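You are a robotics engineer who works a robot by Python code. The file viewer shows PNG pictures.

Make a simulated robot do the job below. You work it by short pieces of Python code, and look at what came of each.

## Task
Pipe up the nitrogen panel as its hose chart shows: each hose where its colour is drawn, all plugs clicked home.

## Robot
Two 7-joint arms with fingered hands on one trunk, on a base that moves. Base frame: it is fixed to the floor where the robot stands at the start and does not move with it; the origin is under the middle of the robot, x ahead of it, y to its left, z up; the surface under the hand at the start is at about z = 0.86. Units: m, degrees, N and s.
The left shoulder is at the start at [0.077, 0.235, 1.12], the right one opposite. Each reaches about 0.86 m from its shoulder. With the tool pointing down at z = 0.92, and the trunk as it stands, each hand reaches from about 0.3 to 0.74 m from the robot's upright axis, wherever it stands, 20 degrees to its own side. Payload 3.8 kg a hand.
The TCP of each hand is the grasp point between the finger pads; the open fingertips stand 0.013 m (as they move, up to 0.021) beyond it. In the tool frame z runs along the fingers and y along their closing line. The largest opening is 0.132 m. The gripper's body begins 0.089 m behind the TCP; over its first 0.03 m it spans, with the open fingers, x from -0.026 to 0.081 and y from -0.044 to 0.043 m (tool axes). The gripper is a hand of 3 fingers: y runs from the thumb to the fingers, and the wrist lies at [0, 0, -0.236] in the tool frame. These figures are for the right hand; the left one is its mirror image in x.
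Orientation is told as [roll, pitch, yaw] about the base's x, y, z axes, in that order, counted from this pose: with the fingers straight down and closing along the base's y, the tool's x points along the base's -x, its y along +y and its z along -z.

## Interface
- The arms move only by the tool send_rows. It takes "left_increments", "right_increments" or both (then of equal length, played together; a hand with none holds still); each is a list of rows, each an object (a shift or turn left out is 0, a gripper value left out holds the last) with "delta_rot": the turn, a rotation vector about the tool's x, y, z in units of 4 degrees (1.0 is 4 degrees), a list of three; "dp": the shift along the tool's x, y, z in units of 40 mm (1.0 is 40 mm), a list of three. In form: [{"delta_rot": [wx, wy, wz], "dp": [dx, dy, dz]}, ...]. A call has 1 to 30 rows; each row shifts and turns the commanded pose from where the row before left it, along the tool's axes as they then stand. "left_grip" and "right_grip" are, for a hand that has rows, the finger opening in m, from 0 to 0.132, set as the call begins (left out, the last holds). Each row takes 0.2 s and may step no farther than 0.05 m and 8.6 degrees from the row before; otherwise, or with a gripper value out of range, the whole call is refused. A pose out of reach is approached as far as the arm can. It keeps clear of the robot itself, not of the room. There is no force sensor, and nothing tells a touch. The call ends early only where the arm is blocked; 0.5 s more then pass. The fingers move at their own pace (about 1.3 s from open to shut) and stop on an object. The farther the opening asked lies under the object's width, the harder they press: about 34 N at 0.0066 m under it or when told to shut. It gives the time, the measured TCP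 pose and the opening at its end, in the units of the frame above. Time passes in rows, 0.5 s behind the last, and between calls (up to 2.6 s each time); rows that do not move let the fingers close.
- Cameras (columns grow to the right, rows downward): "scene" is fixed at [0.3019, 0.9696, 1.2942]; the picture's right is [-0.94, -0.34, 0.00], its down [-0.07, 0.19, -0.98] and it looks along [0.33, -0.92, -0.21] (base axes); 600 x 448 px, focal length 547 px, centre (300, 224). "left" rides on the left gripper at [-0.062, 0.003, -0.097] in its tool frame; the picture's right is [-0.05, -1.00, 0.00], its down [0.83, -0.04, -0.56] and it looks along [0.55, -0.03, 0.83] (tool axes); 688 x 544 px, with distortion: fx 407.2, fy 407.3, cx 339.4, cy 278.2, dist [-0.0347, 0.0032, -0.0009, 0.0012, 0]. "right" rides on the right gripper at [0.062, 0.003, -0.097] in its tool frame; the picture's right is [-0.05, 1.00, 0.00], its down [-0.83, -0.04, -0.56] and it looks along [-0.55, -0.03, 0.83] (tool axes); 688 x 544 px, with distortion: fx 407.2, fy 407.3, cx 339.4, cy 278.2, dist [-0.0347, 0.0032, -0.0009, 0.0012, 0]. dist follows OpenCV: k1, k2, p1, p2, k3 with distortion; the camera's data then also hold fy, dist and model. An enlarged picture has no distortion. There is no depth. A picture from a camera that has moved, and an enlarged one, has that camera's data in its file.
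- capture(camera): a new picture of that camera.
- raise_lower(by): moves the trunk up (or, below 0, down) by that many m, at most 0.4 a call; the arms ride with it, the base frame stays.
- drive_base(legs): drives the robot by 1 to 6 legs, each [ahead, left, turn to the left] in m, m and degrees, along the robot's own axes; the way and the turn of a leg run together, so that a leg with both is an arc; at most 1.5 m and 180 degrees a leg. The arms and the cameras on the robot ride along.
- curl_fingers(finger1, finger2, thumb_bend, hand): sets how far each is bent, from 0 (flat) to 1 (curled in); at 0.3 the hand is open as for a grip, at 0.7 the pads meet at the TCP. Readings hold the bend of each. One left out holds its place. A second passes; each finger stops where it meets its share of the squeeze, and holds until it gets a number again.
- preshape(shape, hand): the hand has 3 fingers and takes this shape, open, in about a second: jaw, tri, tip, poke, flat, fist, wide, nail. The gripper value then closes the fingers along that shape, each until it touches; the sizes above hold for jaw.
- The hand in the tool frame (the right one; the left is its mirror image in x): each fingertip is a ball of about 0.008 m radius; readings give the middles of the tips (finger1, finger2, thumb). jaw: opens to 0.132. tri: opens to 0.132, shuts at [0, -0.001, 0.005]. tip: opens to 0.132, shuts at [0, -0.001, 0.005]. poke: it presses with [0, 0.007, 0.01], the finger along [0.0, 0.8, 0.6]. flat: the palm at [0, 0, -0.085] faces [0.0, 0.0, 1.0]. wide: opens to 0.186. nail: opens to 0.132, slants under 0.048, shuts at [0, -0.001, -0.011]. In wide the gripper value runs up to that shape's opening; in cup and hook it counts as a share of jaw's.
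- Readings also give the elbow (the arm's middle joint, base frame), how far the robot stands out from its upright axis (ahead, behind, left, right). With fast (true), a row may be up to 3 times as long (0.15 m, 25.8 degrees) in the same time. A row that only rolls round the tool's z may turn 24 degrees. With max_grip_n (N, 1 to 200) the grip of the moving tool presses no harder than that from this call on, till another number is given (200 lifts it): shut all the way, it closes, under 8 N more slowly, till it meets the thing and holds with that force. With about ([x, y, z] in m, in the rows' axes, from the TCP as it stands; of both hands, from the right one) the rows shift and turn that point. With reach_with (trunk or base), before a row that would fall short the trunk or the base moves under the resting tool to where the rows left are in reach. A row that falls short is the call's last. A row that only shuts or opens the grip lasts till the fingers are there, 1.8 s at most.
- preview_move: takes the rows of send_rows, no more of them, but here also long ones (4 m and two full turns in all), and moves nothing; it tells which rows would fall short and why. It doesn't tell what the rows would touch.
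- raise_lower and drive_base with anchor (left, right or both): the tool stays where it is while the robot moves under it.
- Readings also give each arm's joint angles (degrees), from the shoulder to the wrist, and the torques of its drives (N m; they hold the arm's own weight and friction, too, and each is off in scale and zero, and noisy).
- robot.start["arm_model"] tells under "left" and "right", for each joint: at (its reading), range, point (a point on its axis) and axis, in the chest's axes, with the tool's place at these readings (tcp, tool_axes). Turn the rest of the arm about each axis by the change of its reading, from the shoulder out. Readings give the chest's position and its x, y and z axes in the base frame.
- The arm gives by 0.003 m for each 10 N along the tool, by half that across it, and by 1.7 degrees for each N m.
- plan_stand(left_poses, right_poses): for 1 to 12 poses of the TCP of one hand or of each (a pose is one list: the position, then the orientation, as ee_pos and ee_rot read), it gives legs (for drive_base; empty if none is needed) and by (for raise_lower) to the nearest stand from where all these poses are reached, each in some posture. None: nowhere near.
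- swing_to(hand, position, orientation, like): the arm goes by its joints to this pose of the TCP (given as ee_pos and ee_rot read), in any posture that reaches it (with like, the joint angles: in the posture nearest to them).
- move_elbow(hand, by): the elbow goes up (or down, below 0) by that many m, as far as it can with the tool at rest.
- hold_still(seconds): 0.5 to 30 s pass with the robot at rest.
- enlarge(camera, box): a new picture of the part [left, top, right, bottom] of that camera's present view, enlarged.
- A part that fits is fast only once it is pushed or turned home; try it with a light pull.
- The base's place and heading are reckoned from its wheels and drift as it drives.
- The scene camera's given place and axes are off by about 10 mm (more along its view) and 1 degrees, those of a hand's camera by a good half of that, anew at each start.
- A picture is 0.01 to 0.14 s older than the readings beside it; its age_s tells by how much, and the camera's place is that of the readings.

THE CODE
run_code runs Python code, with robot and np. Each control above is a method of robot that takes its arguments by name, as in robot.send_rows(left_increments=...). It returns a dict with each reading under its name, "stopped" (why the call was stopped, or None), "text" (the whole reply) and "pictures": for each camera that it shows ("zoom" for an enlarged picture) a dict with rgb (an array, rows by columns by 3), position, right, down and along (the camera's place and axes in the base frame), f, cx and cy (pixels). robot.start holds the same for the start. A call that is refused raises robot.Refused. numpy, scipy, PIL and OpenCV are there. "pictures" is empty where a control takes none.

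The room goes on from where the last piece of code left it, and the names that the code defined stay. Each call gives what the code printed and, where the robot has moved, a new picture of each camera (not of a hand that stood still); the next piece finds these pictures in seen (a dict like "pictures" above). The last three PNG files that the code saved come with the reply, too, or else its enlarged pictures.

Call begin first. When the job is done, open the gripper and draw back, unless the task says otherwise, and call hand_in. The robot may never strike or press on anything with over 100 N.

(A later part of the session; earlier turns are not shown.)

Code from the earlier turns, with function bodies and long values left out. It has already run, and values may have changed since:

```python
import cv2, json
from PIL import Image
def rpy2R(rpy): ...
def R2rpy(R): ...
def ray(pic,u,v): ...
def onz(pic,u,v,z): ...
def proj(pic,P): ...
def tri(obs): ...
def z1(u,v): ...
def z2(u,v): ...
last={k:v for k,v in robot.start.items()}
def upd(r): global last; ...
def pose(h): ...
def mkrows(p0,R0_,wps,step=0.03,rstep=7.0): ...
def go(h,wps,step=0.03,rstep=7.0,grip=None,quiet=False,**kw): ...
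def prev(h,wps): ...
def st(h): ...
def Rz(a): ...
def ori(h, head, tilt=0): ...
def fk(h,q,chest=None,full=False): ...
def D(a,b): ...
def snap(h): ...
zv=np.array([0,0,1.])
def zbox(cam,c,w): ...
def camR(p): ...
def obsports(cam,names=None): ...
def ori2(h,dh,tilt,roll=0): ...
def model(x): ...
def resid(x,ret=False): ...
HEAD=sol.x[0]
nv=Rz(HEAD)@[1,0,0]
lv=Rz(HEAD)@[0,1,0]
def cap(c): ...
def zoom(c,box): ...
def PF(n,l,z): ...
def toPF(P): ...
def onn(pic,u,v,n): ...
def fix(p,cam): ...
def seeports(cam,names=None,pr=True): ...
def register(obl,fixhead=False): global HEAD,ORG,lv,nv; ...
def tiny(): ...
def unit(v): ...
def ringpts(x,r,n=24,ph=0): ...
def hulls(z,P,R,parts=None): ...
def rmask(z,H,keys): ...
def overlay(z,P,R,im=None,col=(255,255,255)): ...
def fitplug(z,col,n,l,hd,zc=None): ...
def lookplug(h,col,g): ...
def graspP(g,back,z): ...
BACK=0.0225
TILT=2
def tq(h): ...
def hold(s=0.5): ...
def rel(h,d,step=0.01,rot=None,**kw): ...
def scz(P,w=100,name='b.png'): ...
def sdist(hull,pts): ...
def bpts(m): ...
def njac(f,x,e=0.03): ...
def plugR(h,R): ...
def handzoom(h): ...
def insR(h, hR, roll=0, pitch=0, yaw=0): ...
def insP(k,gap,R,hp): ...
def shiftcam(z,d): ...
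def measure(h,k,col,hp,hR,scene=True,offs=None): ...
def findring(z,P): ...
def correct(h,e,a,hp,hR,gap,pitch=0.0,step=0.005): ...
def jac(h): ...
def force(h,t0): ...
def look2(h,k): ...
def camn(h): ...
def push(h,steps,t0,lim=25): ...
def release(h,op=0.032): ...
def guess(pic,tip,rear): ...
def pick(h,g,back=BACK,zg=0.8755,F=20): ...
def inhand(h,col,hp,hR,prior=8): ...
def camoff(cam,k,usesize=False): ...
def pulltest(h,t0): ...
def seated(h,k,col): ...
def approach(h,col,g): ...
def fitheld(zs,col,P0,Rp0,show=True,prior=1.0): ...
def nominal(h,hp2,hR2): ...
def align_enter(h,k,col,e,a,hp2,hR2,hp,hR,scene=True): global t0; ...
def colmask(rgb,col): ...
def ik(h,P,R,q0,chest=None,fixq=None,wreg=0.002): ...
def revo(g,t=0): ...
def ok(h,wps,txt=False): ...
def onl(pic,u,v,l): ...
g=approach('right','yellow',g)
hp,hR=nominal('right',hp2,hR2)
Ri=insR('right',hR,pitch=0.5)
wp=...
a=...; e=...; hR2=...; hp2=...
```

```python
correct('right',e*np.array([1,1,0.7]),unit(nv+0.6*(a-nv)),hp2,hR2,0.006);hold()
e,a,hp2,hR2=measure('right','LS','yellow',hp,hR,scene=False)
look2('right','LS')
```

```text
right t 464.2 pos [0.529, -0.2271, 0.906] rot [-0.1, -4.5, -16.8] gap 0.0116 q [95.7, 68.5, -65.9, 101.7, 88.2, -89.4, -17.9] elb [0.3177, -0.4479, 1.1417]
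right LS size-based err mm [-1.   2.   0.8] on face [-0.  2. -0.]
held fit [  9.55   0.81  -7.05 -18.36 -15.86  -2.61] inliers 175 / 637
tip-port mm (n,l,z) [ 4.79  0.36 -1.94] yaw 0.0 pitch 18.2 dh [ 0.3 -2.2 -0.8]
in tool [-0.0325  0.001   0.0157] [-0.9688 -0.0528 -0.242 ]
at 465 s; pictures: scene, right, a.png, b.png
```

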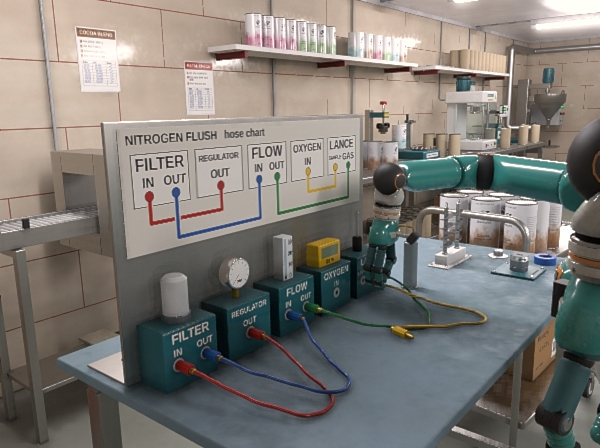

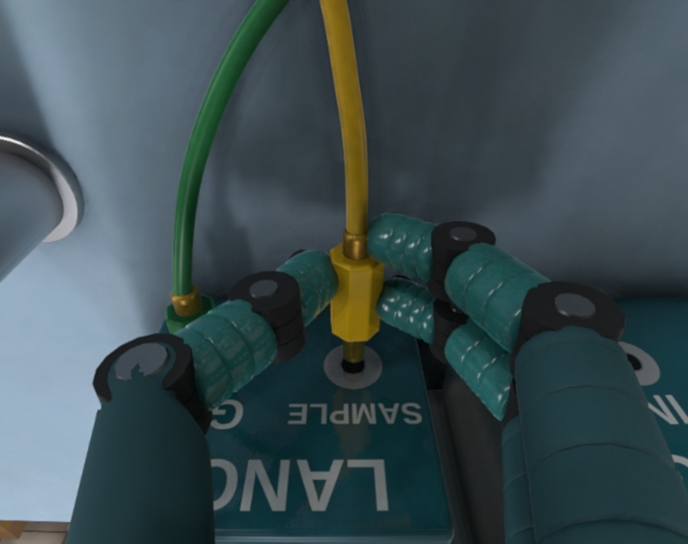

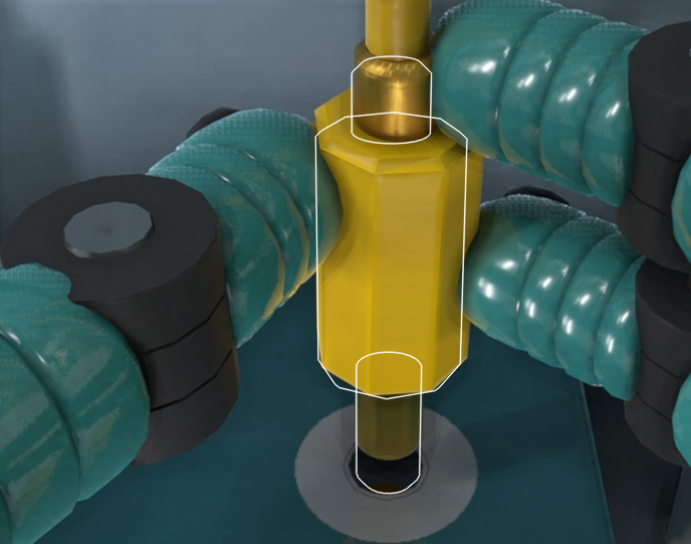

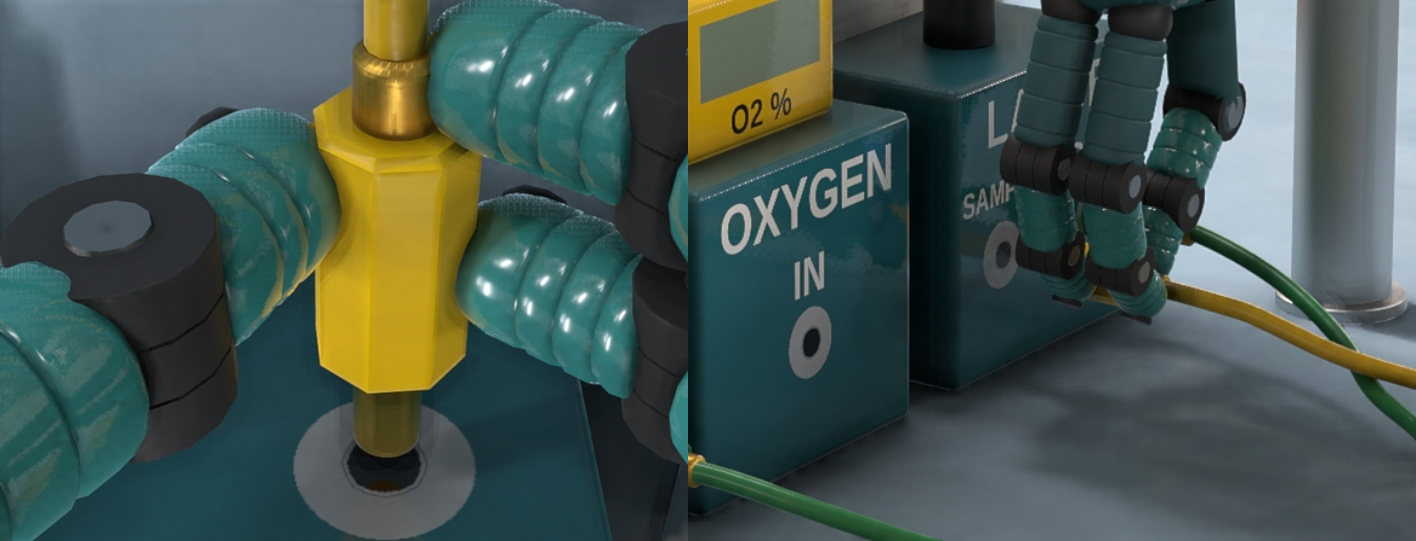

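```python
_cm=colmask
def colmask(rgb,col):
    c,br=_cm(rgb,col)
    if col=='yellow':
        n,lab,stt,_=cv2.connectedComponentsWithStats(br.astype(np.uint8))
        keep=np.where(stt[:,4]>700)[0];keep=keep[keep>0];br=np.isin(lab,keep);c=br
    return c,br
e,a,hp2,hR2=measure('right','LS','yellow',np.array([-0.0238,0.0015,0.0086]),hR,scene=False)
```

```text
right LS size-based err mm [-1.   2.   0.8] on face [-0.  2. -0.]
held fit [ 0.56 -0.07 -0.89 -7.44  2.18 -0.4 ] inliers 192 / 476
tip-port mm (n,l,z) [-3.04  0.14 -1.42] yaw -0.4 pitch 0.3 dh [ 0.3 -2.2 -0.8]
in tool [-0.0243  0.0014  0.0095] [-0.9954 -0.0632  0.0723]
at 465 s; pictures: a.png
```

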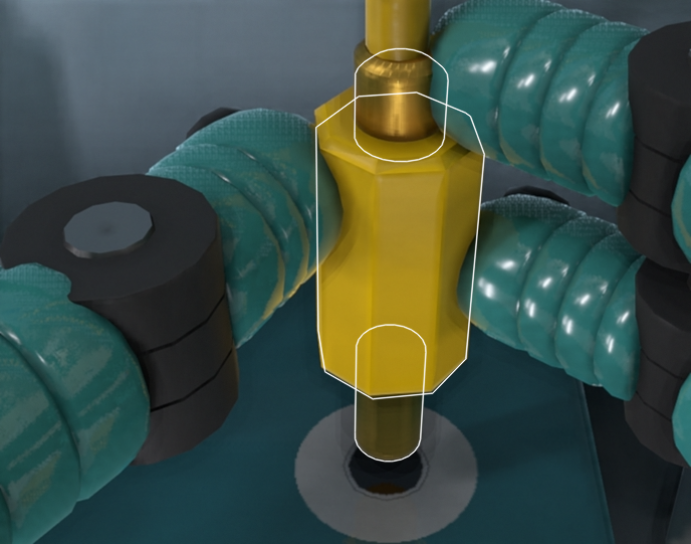

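```python
rel('right',[0.0005,0,0.0007],step=0.002,quiet=True);hold();t0=tq('right')
push('right',[0.0015]*5,t0,4)
look2('right','LS');tiny()
```

```text
0.0015 [ 0.5773 -0.0335  0.9065] [ 0.4991 -0.0366  1.001 ] [ 0.2  0.1 -0.2] 0.0116
0.0015 [ 0.5784 -0.0349  0.9057] [ 0.4996 -0.0367  1.0009] [ 0.7 -0.6 -0.5] 0.0116
0.0015 [ 0.5795 -0.0338  0.9059] [ 0.5018 -0.0359  1.0006] [ 0.2 -0.3  0.9] 0.0116
0.0015 [ 0.5814 -0.0334  0.9074] [ 0.5037 -0.0362  1.0013] [0.9 0.2 0.6] 0.0116
0.0015 [ 0.5808 -0.033   0.9064] [ 0.5035 -0.0373  1.002 ] [ 3.7  0.2 -0.3] 0.0116
at 469 s; pictures: scene, right, b.png, a.png
```

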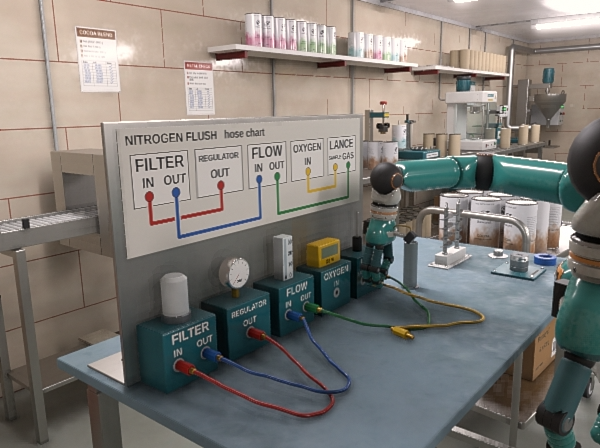

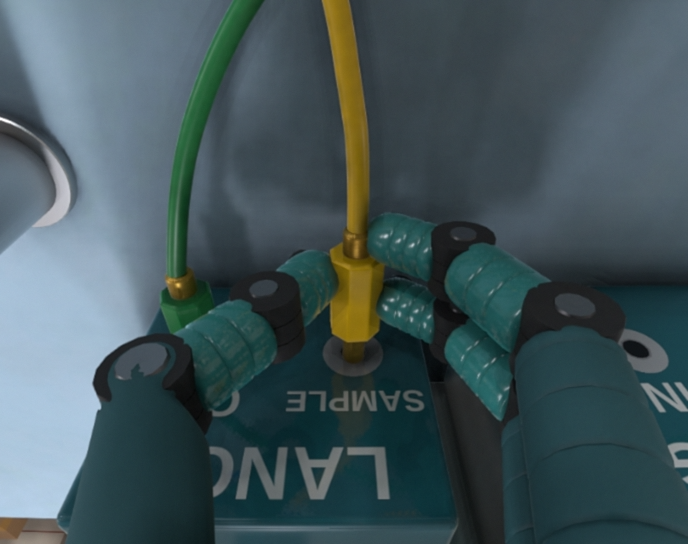

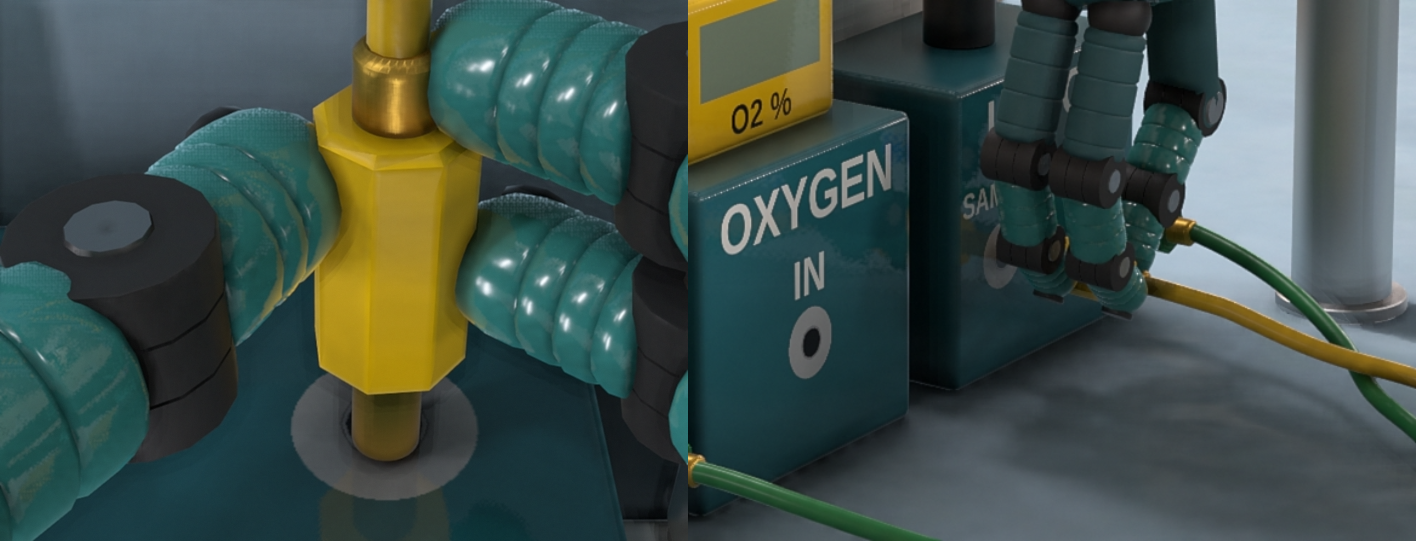

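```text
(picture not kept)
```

```python
rel('right',[-0.004,0,0],step=0.002,quiet=True)
hpN=np.array([-0.0225,0.0015,0.007])
correct('right',np.array([-0.003,0,0.0027]),unit(nv+np.radians(1.8)*zv),hpN,hR,0.003);hold();t0=tq('right')
look2('right','LS');tiny()
```

```text
right t 470.1 pos [0.5332, -0.2267, 0.9052] rot [0.1, -2.8, -16.8] gap 0.0115 q [95.6, 67.6, -65.6, 98.7, 89.7, -90.1, -20.0] elb [0.3231, -0.4441, 1.1355]
at 471 s; pictures: scene, b.png, a.png
```

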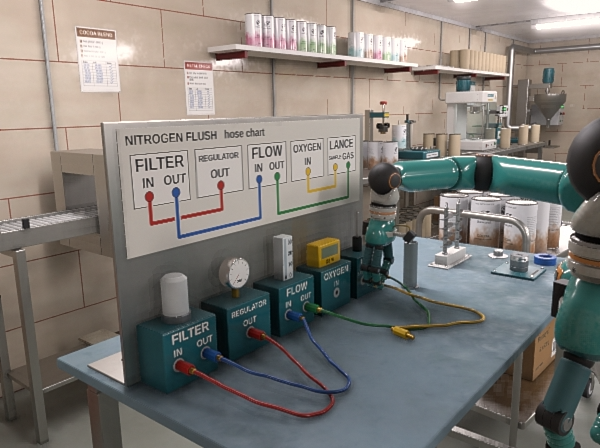

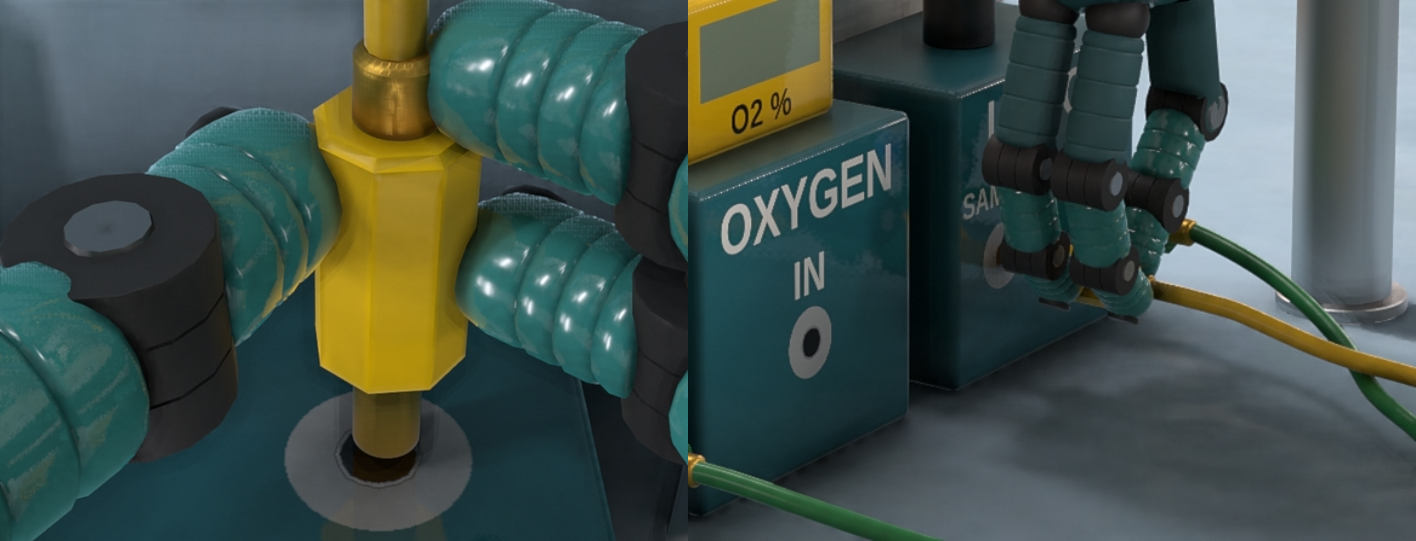

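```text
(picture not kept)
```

```python
rel('right',[0,-0.0009,0],step=0.002,quiet=True);t0=tq('right')
push('right',[0.0015]*5,t0,4.5)
look2('right','LS');tiny()
```

```text
0.0015 [ 0.5811 -0.034   0.9037] [ 0.5048 -0.038   1.0019] [ 0.1  0.1 -0.4] 0.0115
0.0015 [ 0.5811 -0.0342  0.9058] [ 0.5063 -0.0369  1.0018] [-0.1  0.5  0.3] 0.0115
0.0015 [ 0.5834 -0.033   0.9064] [ 0.5098 -0.0369  1.0016] [ 0.5  0.1 -1.2] 0.0115
0.0015 [ 0.5863 -0.0333  0.9051] [ 0.5092 -0.038   1.003 ] [ 0.9 -0.5 -0. ] 0.0115
0.0015 [ 0.5859 -0.0335  0.9047] [ 0.5121 -0.0368  1.0035] [ 2.  -0.4  0.1] 0.0115
at 474 s; pictures: scene, right, b.png, a.png
```

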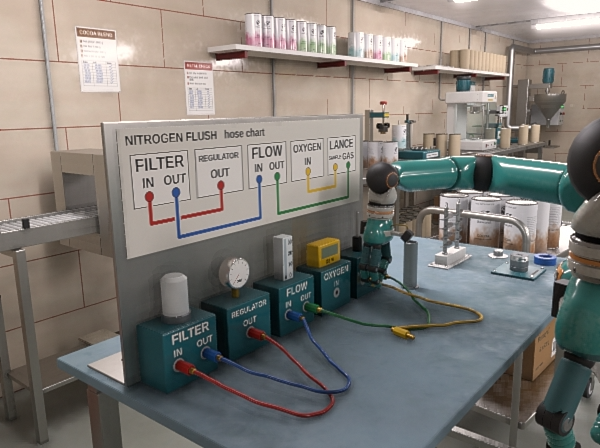

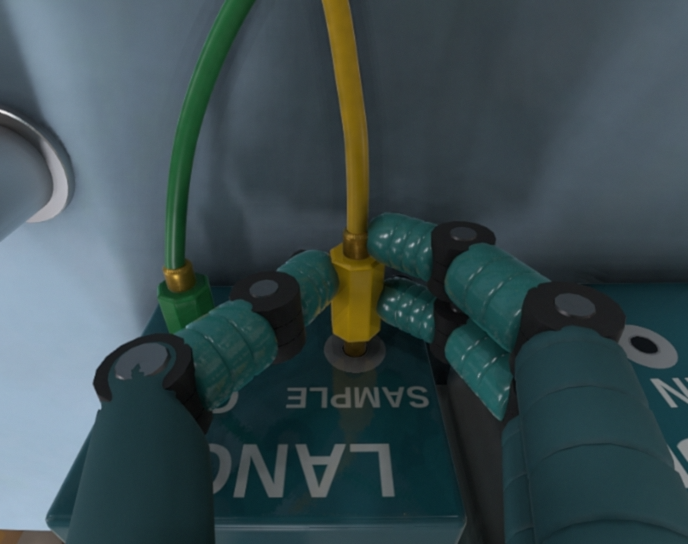

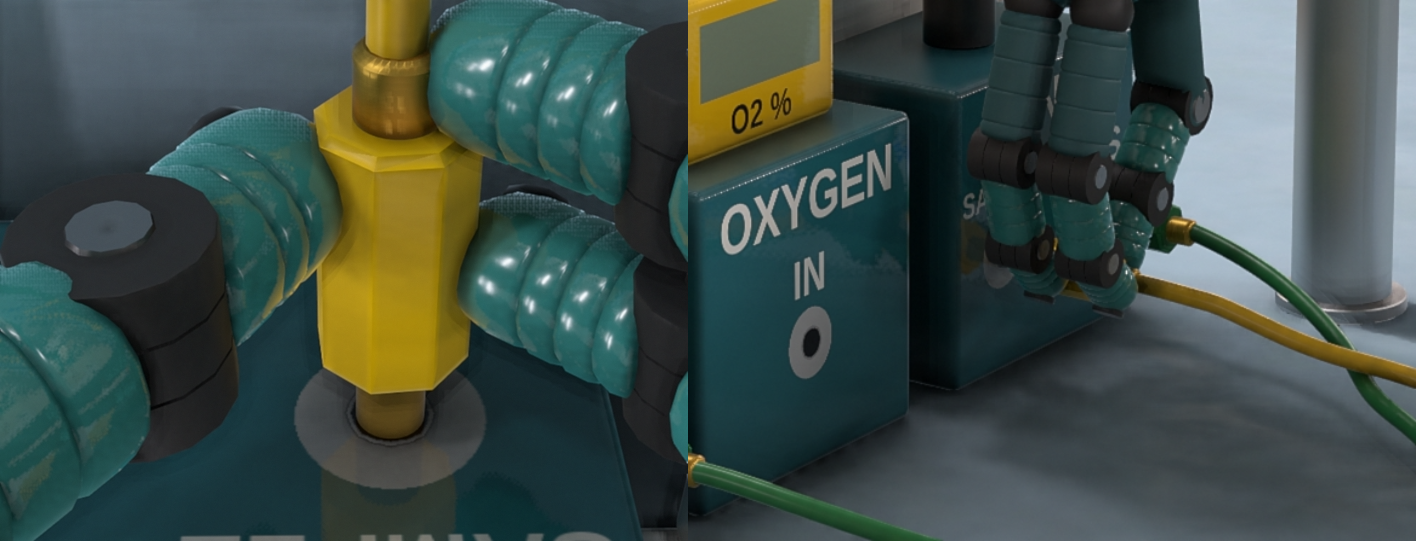

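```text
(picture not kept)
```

```python
push('right',[0.002]*4+[0.0015]*11,t0,16.5)
look2('right','LS');tiny()
```

```text
0.002 [ 0.5866 -0.0342  0.9065] [ 0.5113 -0.038   1.0023] [ 4.5 -0.3  0.2] 0.0113
0.002 [ 0.5881 -0.0336  0.9054] [ 0.5152 -0.0373  1.0018] [ 3.4 -0.1 -0.9] 0.0113
0.002 [ 0.5903 -0.035   0.9054] [ 0.5157 -0.0376  1.003 ] [ 3.6 -0.4  0.1] 0.0113
0.002 [ 0.5925 -0.0334  0.9058] [ 0.5169 -0.0375  1.0027] [6.5 0.2 0.1] 0.0113
0.0015 [ 0.5926 -0.0333  0.9049] [ 0.5184 -0.0367  1.0017] [ 9.3  0.4 -0.9] 0.0113
0.0015 [ 0.5931 -0.0336  0.905 ] [ 0.5176 -0.0384  1.0043] [11.  -0.8 -0.3] 0.0113
0.0015 [ 0.5949 -0.0347  0.9056] [ 0.5189 -0.0372  1.0034] [12.2 -0.4  0.4] 0.0113
0.0015 [ 0.5953 -0.0348  0.9057] [ 0.5194 -0.0374  1.0035] [14.  -1.  -0.3] 0.0113
0.0015 [ 0.5976 -0.0344  0.906 ] [ 0.5236 -0.0373  1.0026] [10.8 -1.5 -0.9] 0.0113
0.0015 [ 0.5979 -0.0342  0.9062] [ 0.524  -0.037   1.0029] [12.7 -0.5 -0.2] 0.0113
0.0015 [ 0.5988 -0.0328  0.9058] [ 0.5234 -0.0362  1.0045] [16.4  0.5 -0.5] 0.0113
0.0015 [ 0.5989 -0.0329  0.9058] [ 0.5236 -0.0363  1.0046] [18.4 -0.5 -1. ] 0.0113
at 480 s; pictures: scene, right, b.png, a.png
```

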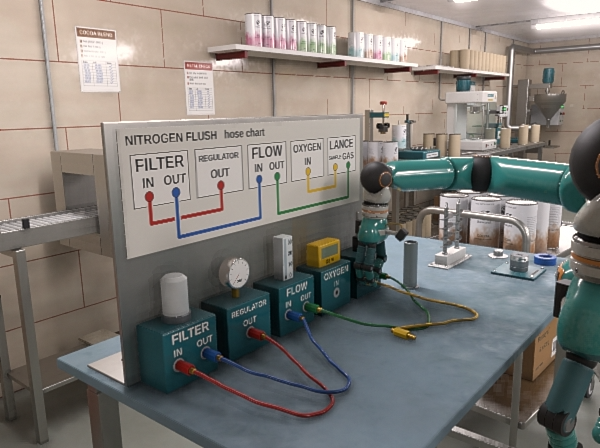

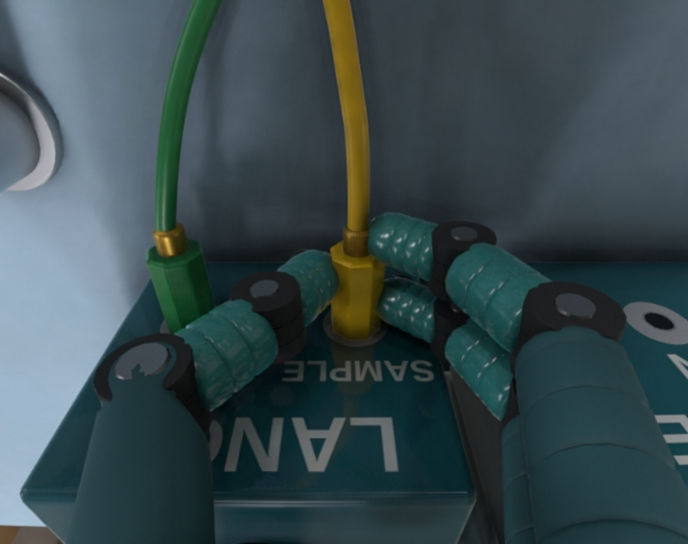

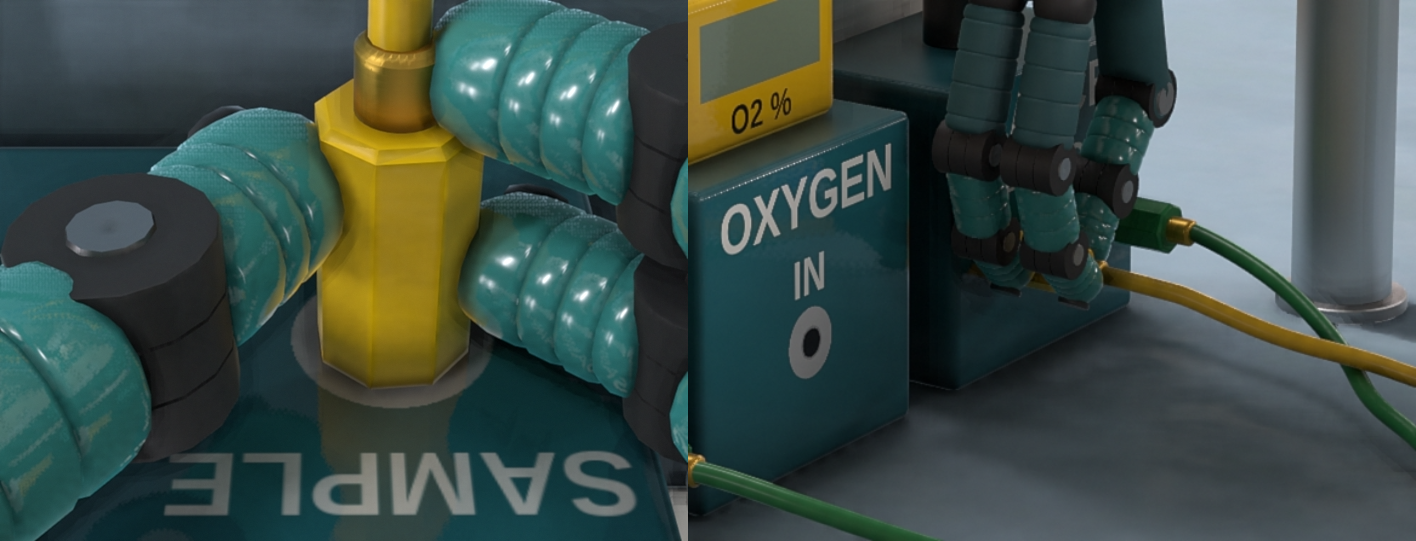

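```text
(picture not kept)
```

```python
pulltest('right',t0)
release('right',0.03)
rel('right',[-0.02,0.01,0.02],step=0.015);hold()
seated('right','LS','yellow')
wp=[(PF(0.47,0.03,0.99),ori2('right',20,0)),(PF(0.43,0.06,0.97),ori2('right',80,0))]
if ok('right',wp,True): go('right',wp,grip=0.08);hold()
```

```text
pull [-3.6 -1.6 -0.9] moved mm -1.8
neutral [ 0.3 -1.9 -1.2]
right t 485.2 pos [0.5292, -0.228, 0.9498] rot [0.2, -2.8, -17.0] gap 0.0305 q [99.5, 69.0, -63.9, 98.8, 93.2, -94.3, -20.0] elb [0.3162, -0.4456, 1.1588]
right t 486.6 pos [0.5143, -0.2124, 0.9696] rot [0.1, -2.8, -17.0] gap 0.0305 q [101.5, 68.7, -62.8, 102.0, 95.0, -96.5, -15.8] elb [0.3218, -0.4426, 1.1622]
right LS size-based err mm [-0.3  2.   0.2] on face [ 0.   2.  -0.1]
held fit [ 0.28  0.28  0.71 -1.6  -0.93  0.83] inliers 192 / 618
seat offset mm [0.3 0.3 0.7]
every row is in reach
right t 490.0 pos [0.4226, -0.0902, 0.9704] rot [-0.1, 0.2, 60.4] gap 0.0793 q [104.1, 54.6, -59.9, 114.2, 98.2, -100.2, -66.5] elb [0.366, -0.3753, 1.1519]
at 490 s; pictures: scene, right, a.png
```

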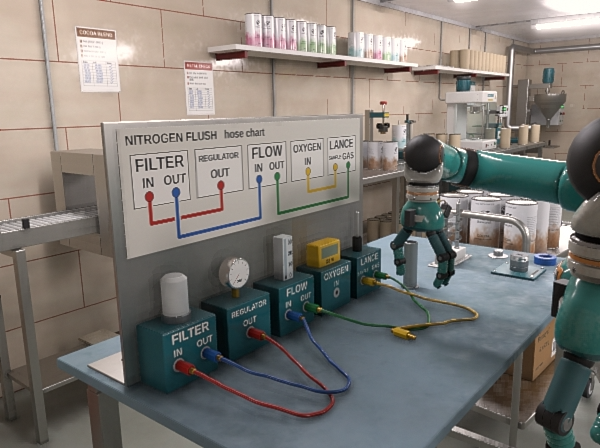

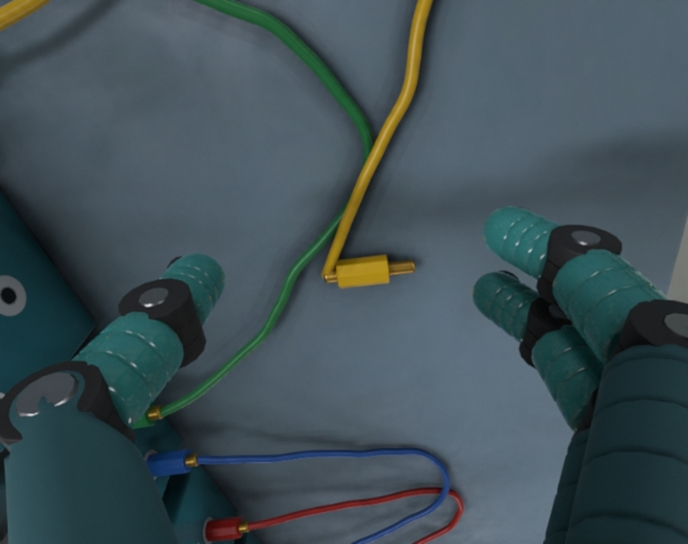

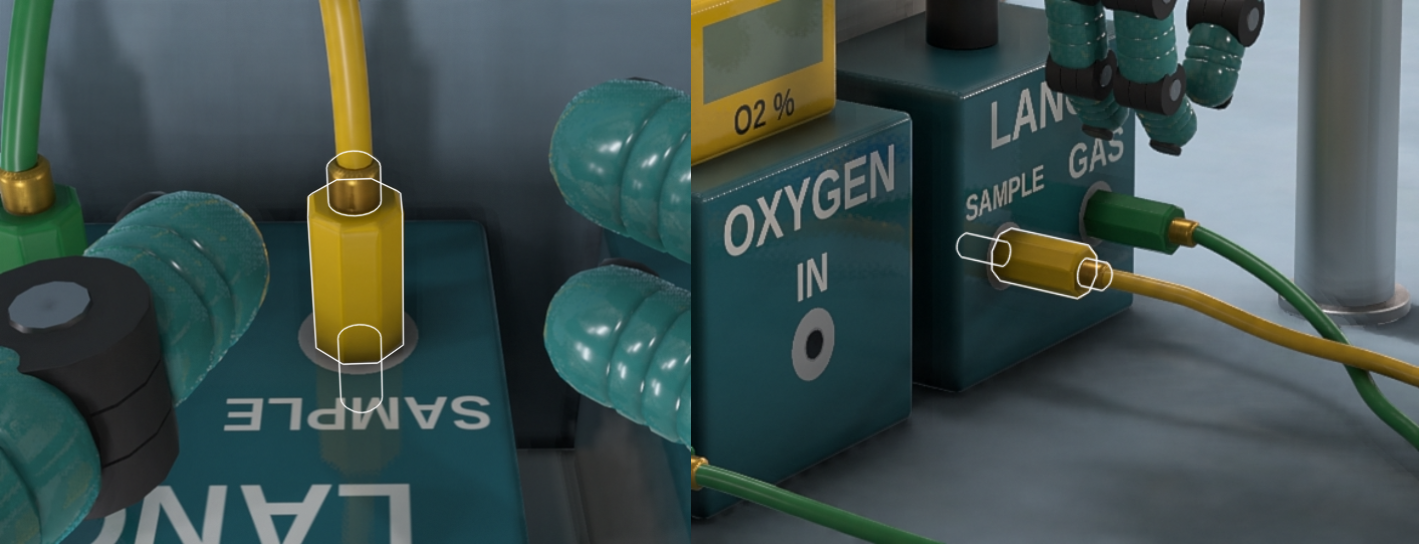

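```python
g=guess(cap('right'),(415,267),(324,277));print(g)
wp=[(graspP(g,0.0165,0.96),ori2('right',30,0)),(graspP(g,0.0165,0.91),revo(g))]
if ok('right',wp,True): go('right',wp,grip=0.028,step=0.015);hold()
g=lookplug('right','yellow',g)
```

```text
[  0.4166   0.1244 174.6134]
every row is in reach
right t 493.7 pos [0.4518, -0.0303, 0.9109] rot [0.0, -0.2, -25.6] gap 0.0262 q [104.6, 43.9, -69.1, 104.2, 91.2, -92.8, 18.8] elb [0.3901, -0.3229, 1.1314]
plug yellow [416.93 124.45 173.86] fill 0.981
at 494 s; pictures: scene, right, a.png
```

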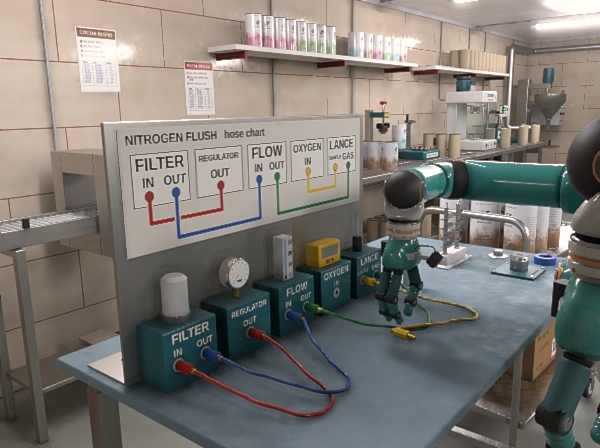

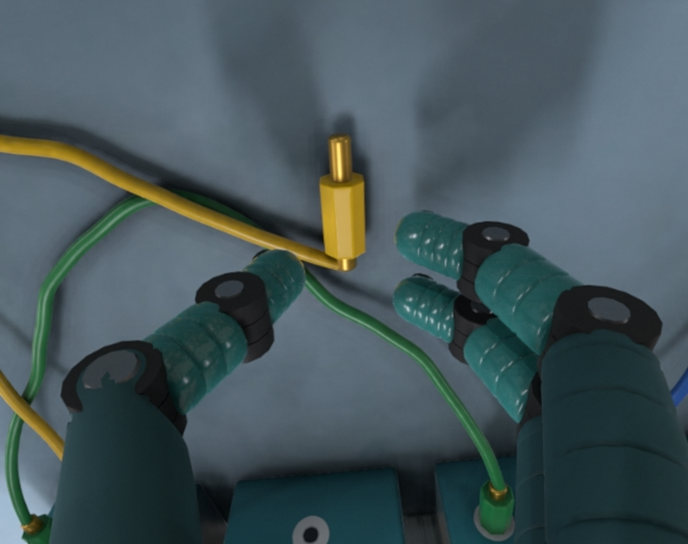

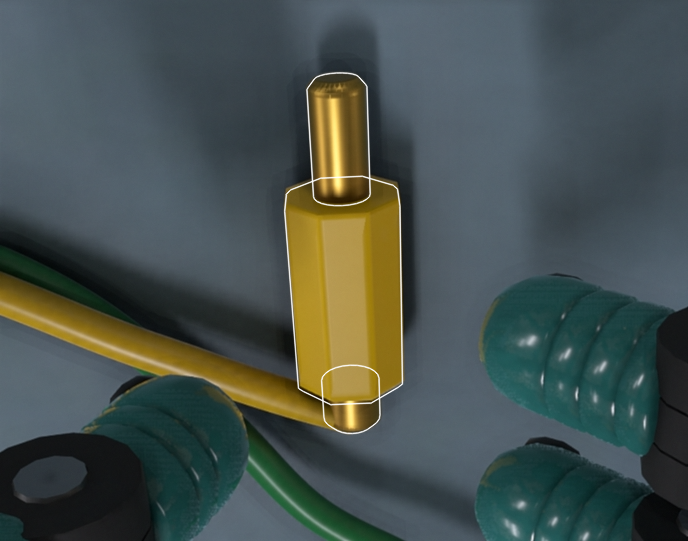

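```python
go('right',[(graspP(g,0.014,0.883),revo(g))],step=0.008);hold()
go('right',[(graspP(g,0.014,0.876),revo(g))],step=0.003)
upd(robot.send_rows(right_increments=[{}],right_grip=0.0,max_grip_n=15));hold();print(last['right_finger_gap'],last['right_fingertips'])
Image.fromarray(zoom('right',[200,140,480,361])['rgb']).save('b.png')
col_=PF(g[0],g[1],0.892)-0.038*(Rz(HEAD+g[2])@[1,0,0])
wps=[(graspP(g,0.014,0.89),revo(g))]
for f in np.linspace(0.2,1,5):
    hd=g[2]+f*(72-g[2]);c=col_+f*(-0.05*nv+0.025*lv)
    wps.append((c+0.024*(Rz(HEAD+hd)@[1,0,0]),ori2('right',hd-180,0)))
if ok('right',wps,True): go('right',wps,step=0.01,rstep=5);hold()
```

```text
right t 495.4 pos [0.4455, -0.0305, 0.8817] rot [-0.4, 0.2, -26.0] gap 0.0262 q [101.9, 43.2, -70.7, 104.9, 88.5, -91.1, 19.8] elb [0.385, -0.3258, 1.1153]
right t 497.0 pos [0.4488, -0.032, 0.8774] rot [0.1, 0.0, -26.0] gap 0.0263 q [101.4, 43.3, -71.0, 104.9, 87.6, -90.5, 19.6] elb [0.3847, -0.3246, 1.1126]
0.0112 [[0.0124, 0.0134, 0.0047], [-0.0117, 0.0132, 0.0044], [0.0001, -0.014, 0.0043]]
every row is in reach
right t 504.5 pos [0.4446, 0.0181, 0.8914] rot [0.3, 0.3, -128.0] gap 0.0001 q [104.9, 35.4, -70.0, 99.4, 88.0, -92.6, 124.6] elb [0.3948, -0.2757, 1.1121]
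at 505 s; pictures: scene, right, b.png
```

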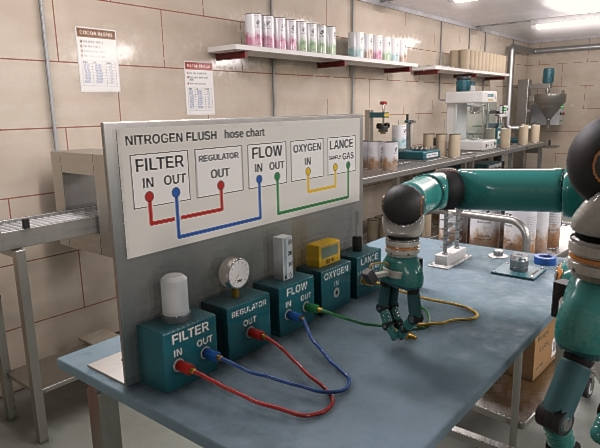

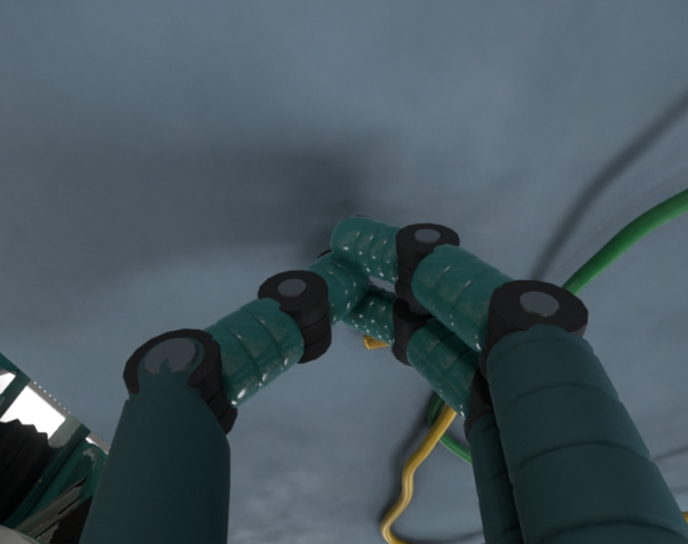

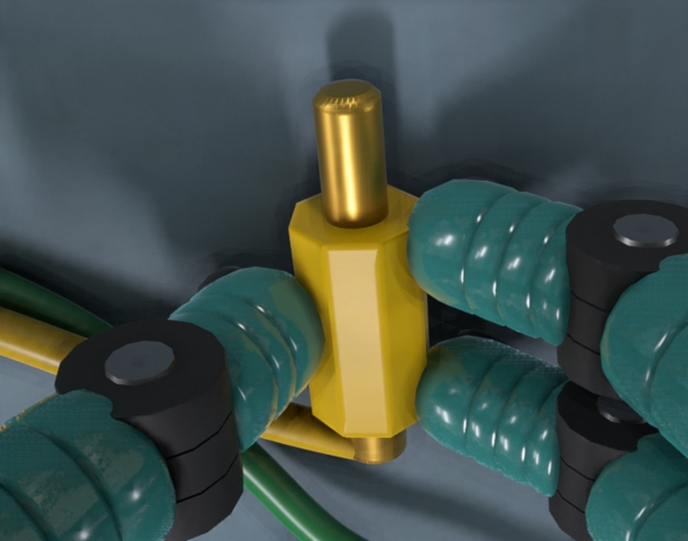

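```python
rel('right',[0,0,0.03],step=0.01)
wp=[(graspP(g,0.014,0.925),ori2('right',-50,0)),(graspP(g,0.014,0.915),revo(g))]
if ok('right',wp,True): go('right',wp,grip=0.028,step=0.015);hold()
g=lookplug('right','yellow',g)
```

```text
right t 506.0 pos [0.4457, 0.0179, 0.9212] rot [0.1, 0.2, -128.0] gap 0.0001 q [107.4, 35.9, -67.8, 99.0, 90.9, -95.2, 124.4] elb [0.3967, -0.2778, 1.1306]
every row is in reach
right t 509.6 pos [0.4465, -0.0305, 0.9141] rot [0.0, 0.3, -26.3] gap 0.0276 q [103.0, 43.4, -66.1, 104.8, 90.5, -95.5, 20.2] elb [0.3849, -0.325, 1.1234]
plug yellow [416.97 121.82 174.23] fill 0.983
at 510 s; pictures: scene, right, a.png
```

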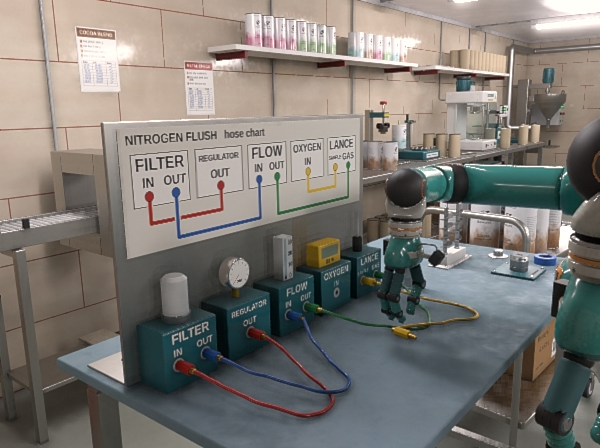

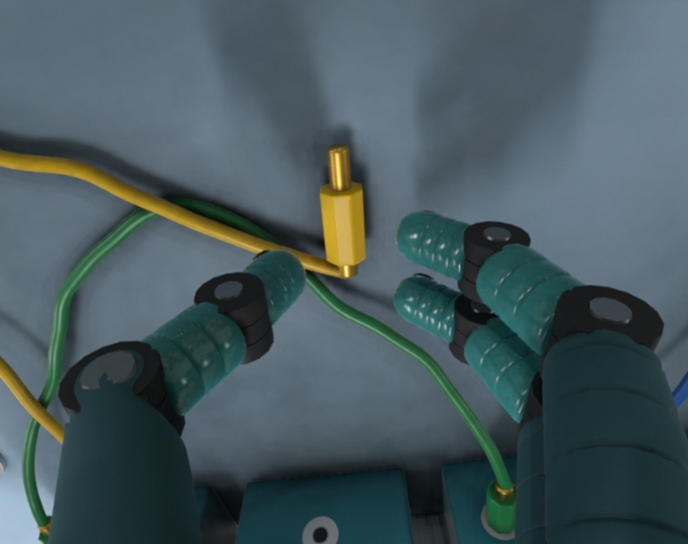

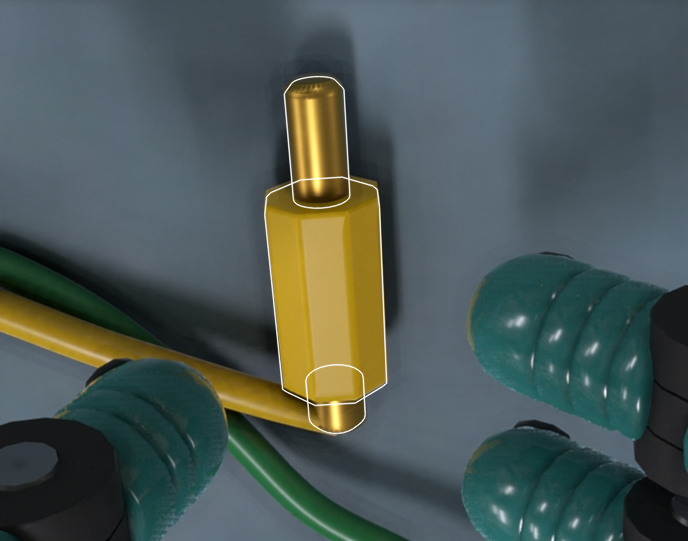

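```python
def down(h,P,R,zg=0.8748):
    go(h,[(np.r_[P[:2],0.882],R)],step=0.008,quiet=True);hold();t0=tq(h)
    go(h,[(np.r_[P[:2],zg],R)],step=0.003,quiet=True)
    for i in range(3):
        zc=cap(h)['raw'][0][2]-(pose(h)[1]@np.array([0.062 if h=='right' else -0.062,0.003,-0.097]))[2]
        z=(pose(h)[0][2]+zc)/2;F=force(h,t0);print('z',round(pose(h)[0][2],4),round(zc,4),F)
        if z<zg+0.0006 or F[2]<-4: break
        rel(h,[0,0,zg-z],step=0.002,quiet=True)
    print(toPF(pose(h)[0]),toPF(P))
down('right',graspP(g,0.0145,0.875),revo(g))
upd(robot.send_rows(right_increments=[{}],right_grip=0.0,max_grip_n=15));hold();print(last['right_finger_gap'],last['right_fingertips'])
Image.fromarray(zoom('right',[200,140,480,361])['rgb']).save('a.png')
rel('right',[0,0,0.015],step=0.005);hold()
Image.fromarray(zoom('right',[200,140,480,361])['rgb']).save('b.png')
```

```text
z 0.8753 0.8755 [-0.1  0.7 -2.5]
z 0.8752 0.8754 [-0.4  0.2 -1.4]
[0.4308 0.1188 0.8752] [0.4314 0.1204 0.875 ]
0.0122 [[0.0123, 0.0135, 0.0053], [-0.0113, 0.0147, 0.0052], [0.0003, -0.0144, 0.0042]]
right t 516.3 pos [0.4456, -0.0343, 0.8897] rot [0.0, -0.2, -25.8] gap 0.0122 q [101.0, 43.4, -68.3, 105.7, 87.8, -93.0, 19.7] elb [0.3836, -0.3238, 1.1127]
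at 517 s; pictures: scene, right, a.png, b.png
```

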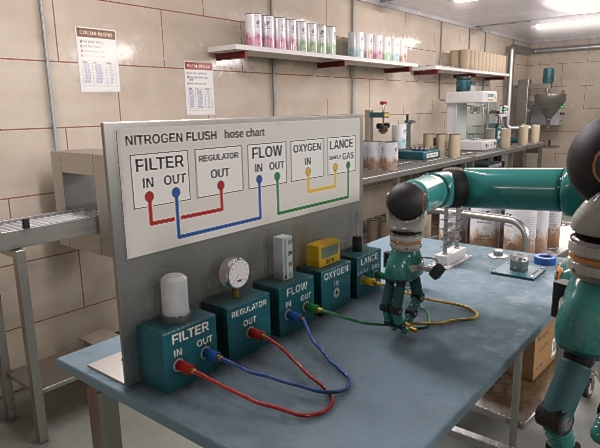

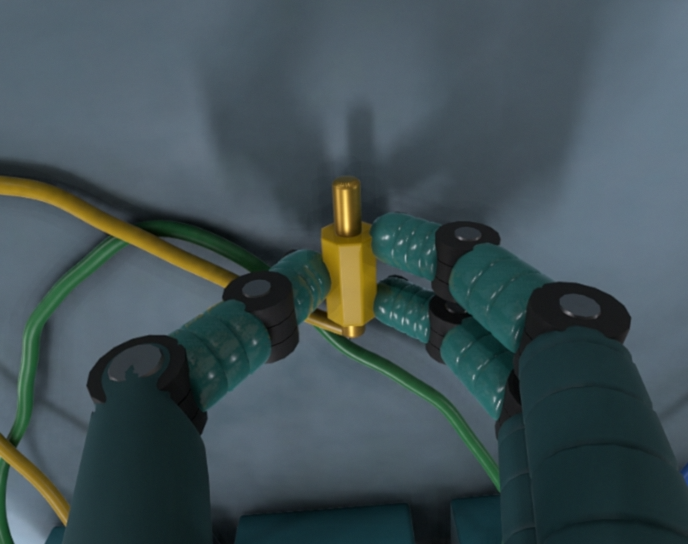

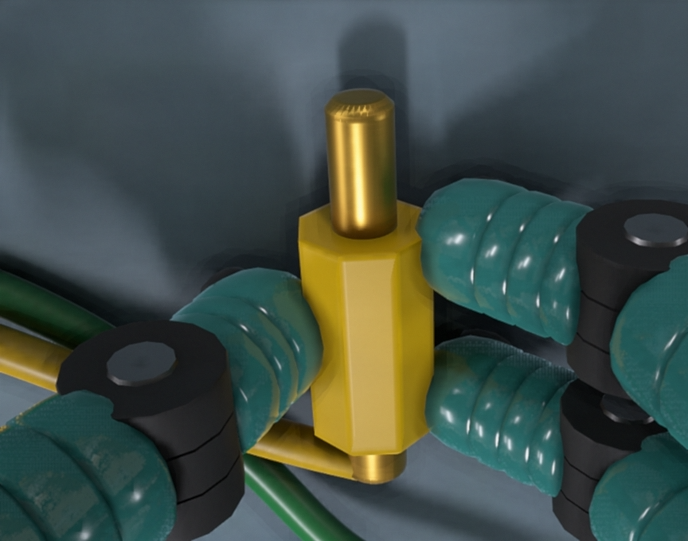

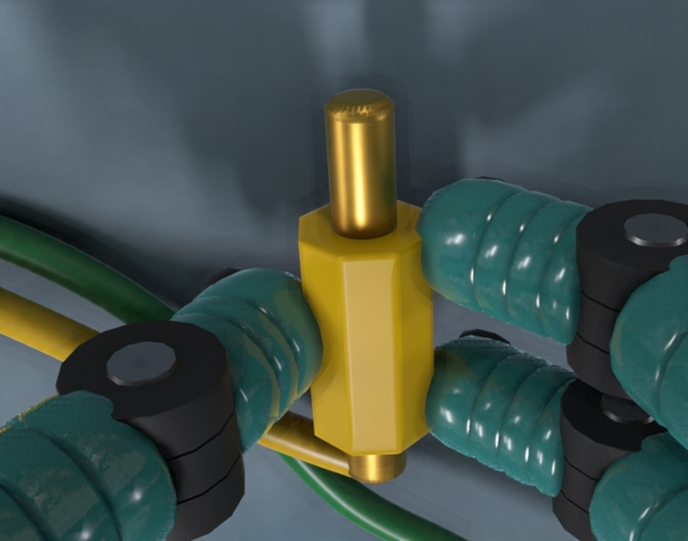

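```python
col_=PF(g[0],g[1],0.892)-0.038*(Rz(HEAD+g[2])@[1,0,0]);wps=[]
for f in np.linspace(0.2,1,5):
    hd=g[2]+f*(72-g[2]);c=col_+f*(-0.05*nv+0.025*lv)
    wps.append((c+0.024*(Rz(HEAD+hd)@[1,0,0]),ori2('right',hd-180,0)))
go('right',wps,step=0.01,rstep=4);hold()
Image.fromarray(cap('right')['rgb']).save('b.png')
if last['right_finger_gap']>0.008:
    p_,R_=pose('right');q=toPF(p_)
    go('right',[(PF(q[0],q[1],0.876),R_)],step=0.004);hold()
    upd(robot.send_rows(right_increments=[{}],right_grip=0.036));hold()
    rel('right',[0,0,0.03],step=0.008);hold()
    g=np.array([q[0]+0.0145*np.cos(np.radians(72)),q[1]+0.0145*np.sin(np.radians(72)),72]);g=lookplug('right','yellow',g)
```

```text
right t 523.2 pos [0.4445, 0.0162, 0.8932] rot [-0.3, -0.1, -128.0] gap 0.0123 q [103.2, 35.0, -67.9, 99.0, 87.3, -94.3, 123.8] elb [0.3944, -0.2766, 1.1062]
right t 525.2 pos [0.4438, 0.0164, 0.8758] rot [-0.3, -0.1, -127.9] gap 0.0115 q [101.5, 34.6, -69.0, 98.8, 85.5, -93.0, 123.5] elb [0.3938, -0.2799, 1.0964]
right t 528.7 pos [0.4454, 0.0163, 0.906] rot [-0.3, -0.1, -127.9] gap 0.0355 q [103.9, 35.2, -66.8, 99.0, 88.2, -95.6, 123.9] elb [0.394, -0.2792, 1.1125]
plug yellow [414.92 182.07  78.79] fill 0.968
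at 529 s; pictures: scene, right, b.png, a.png
```

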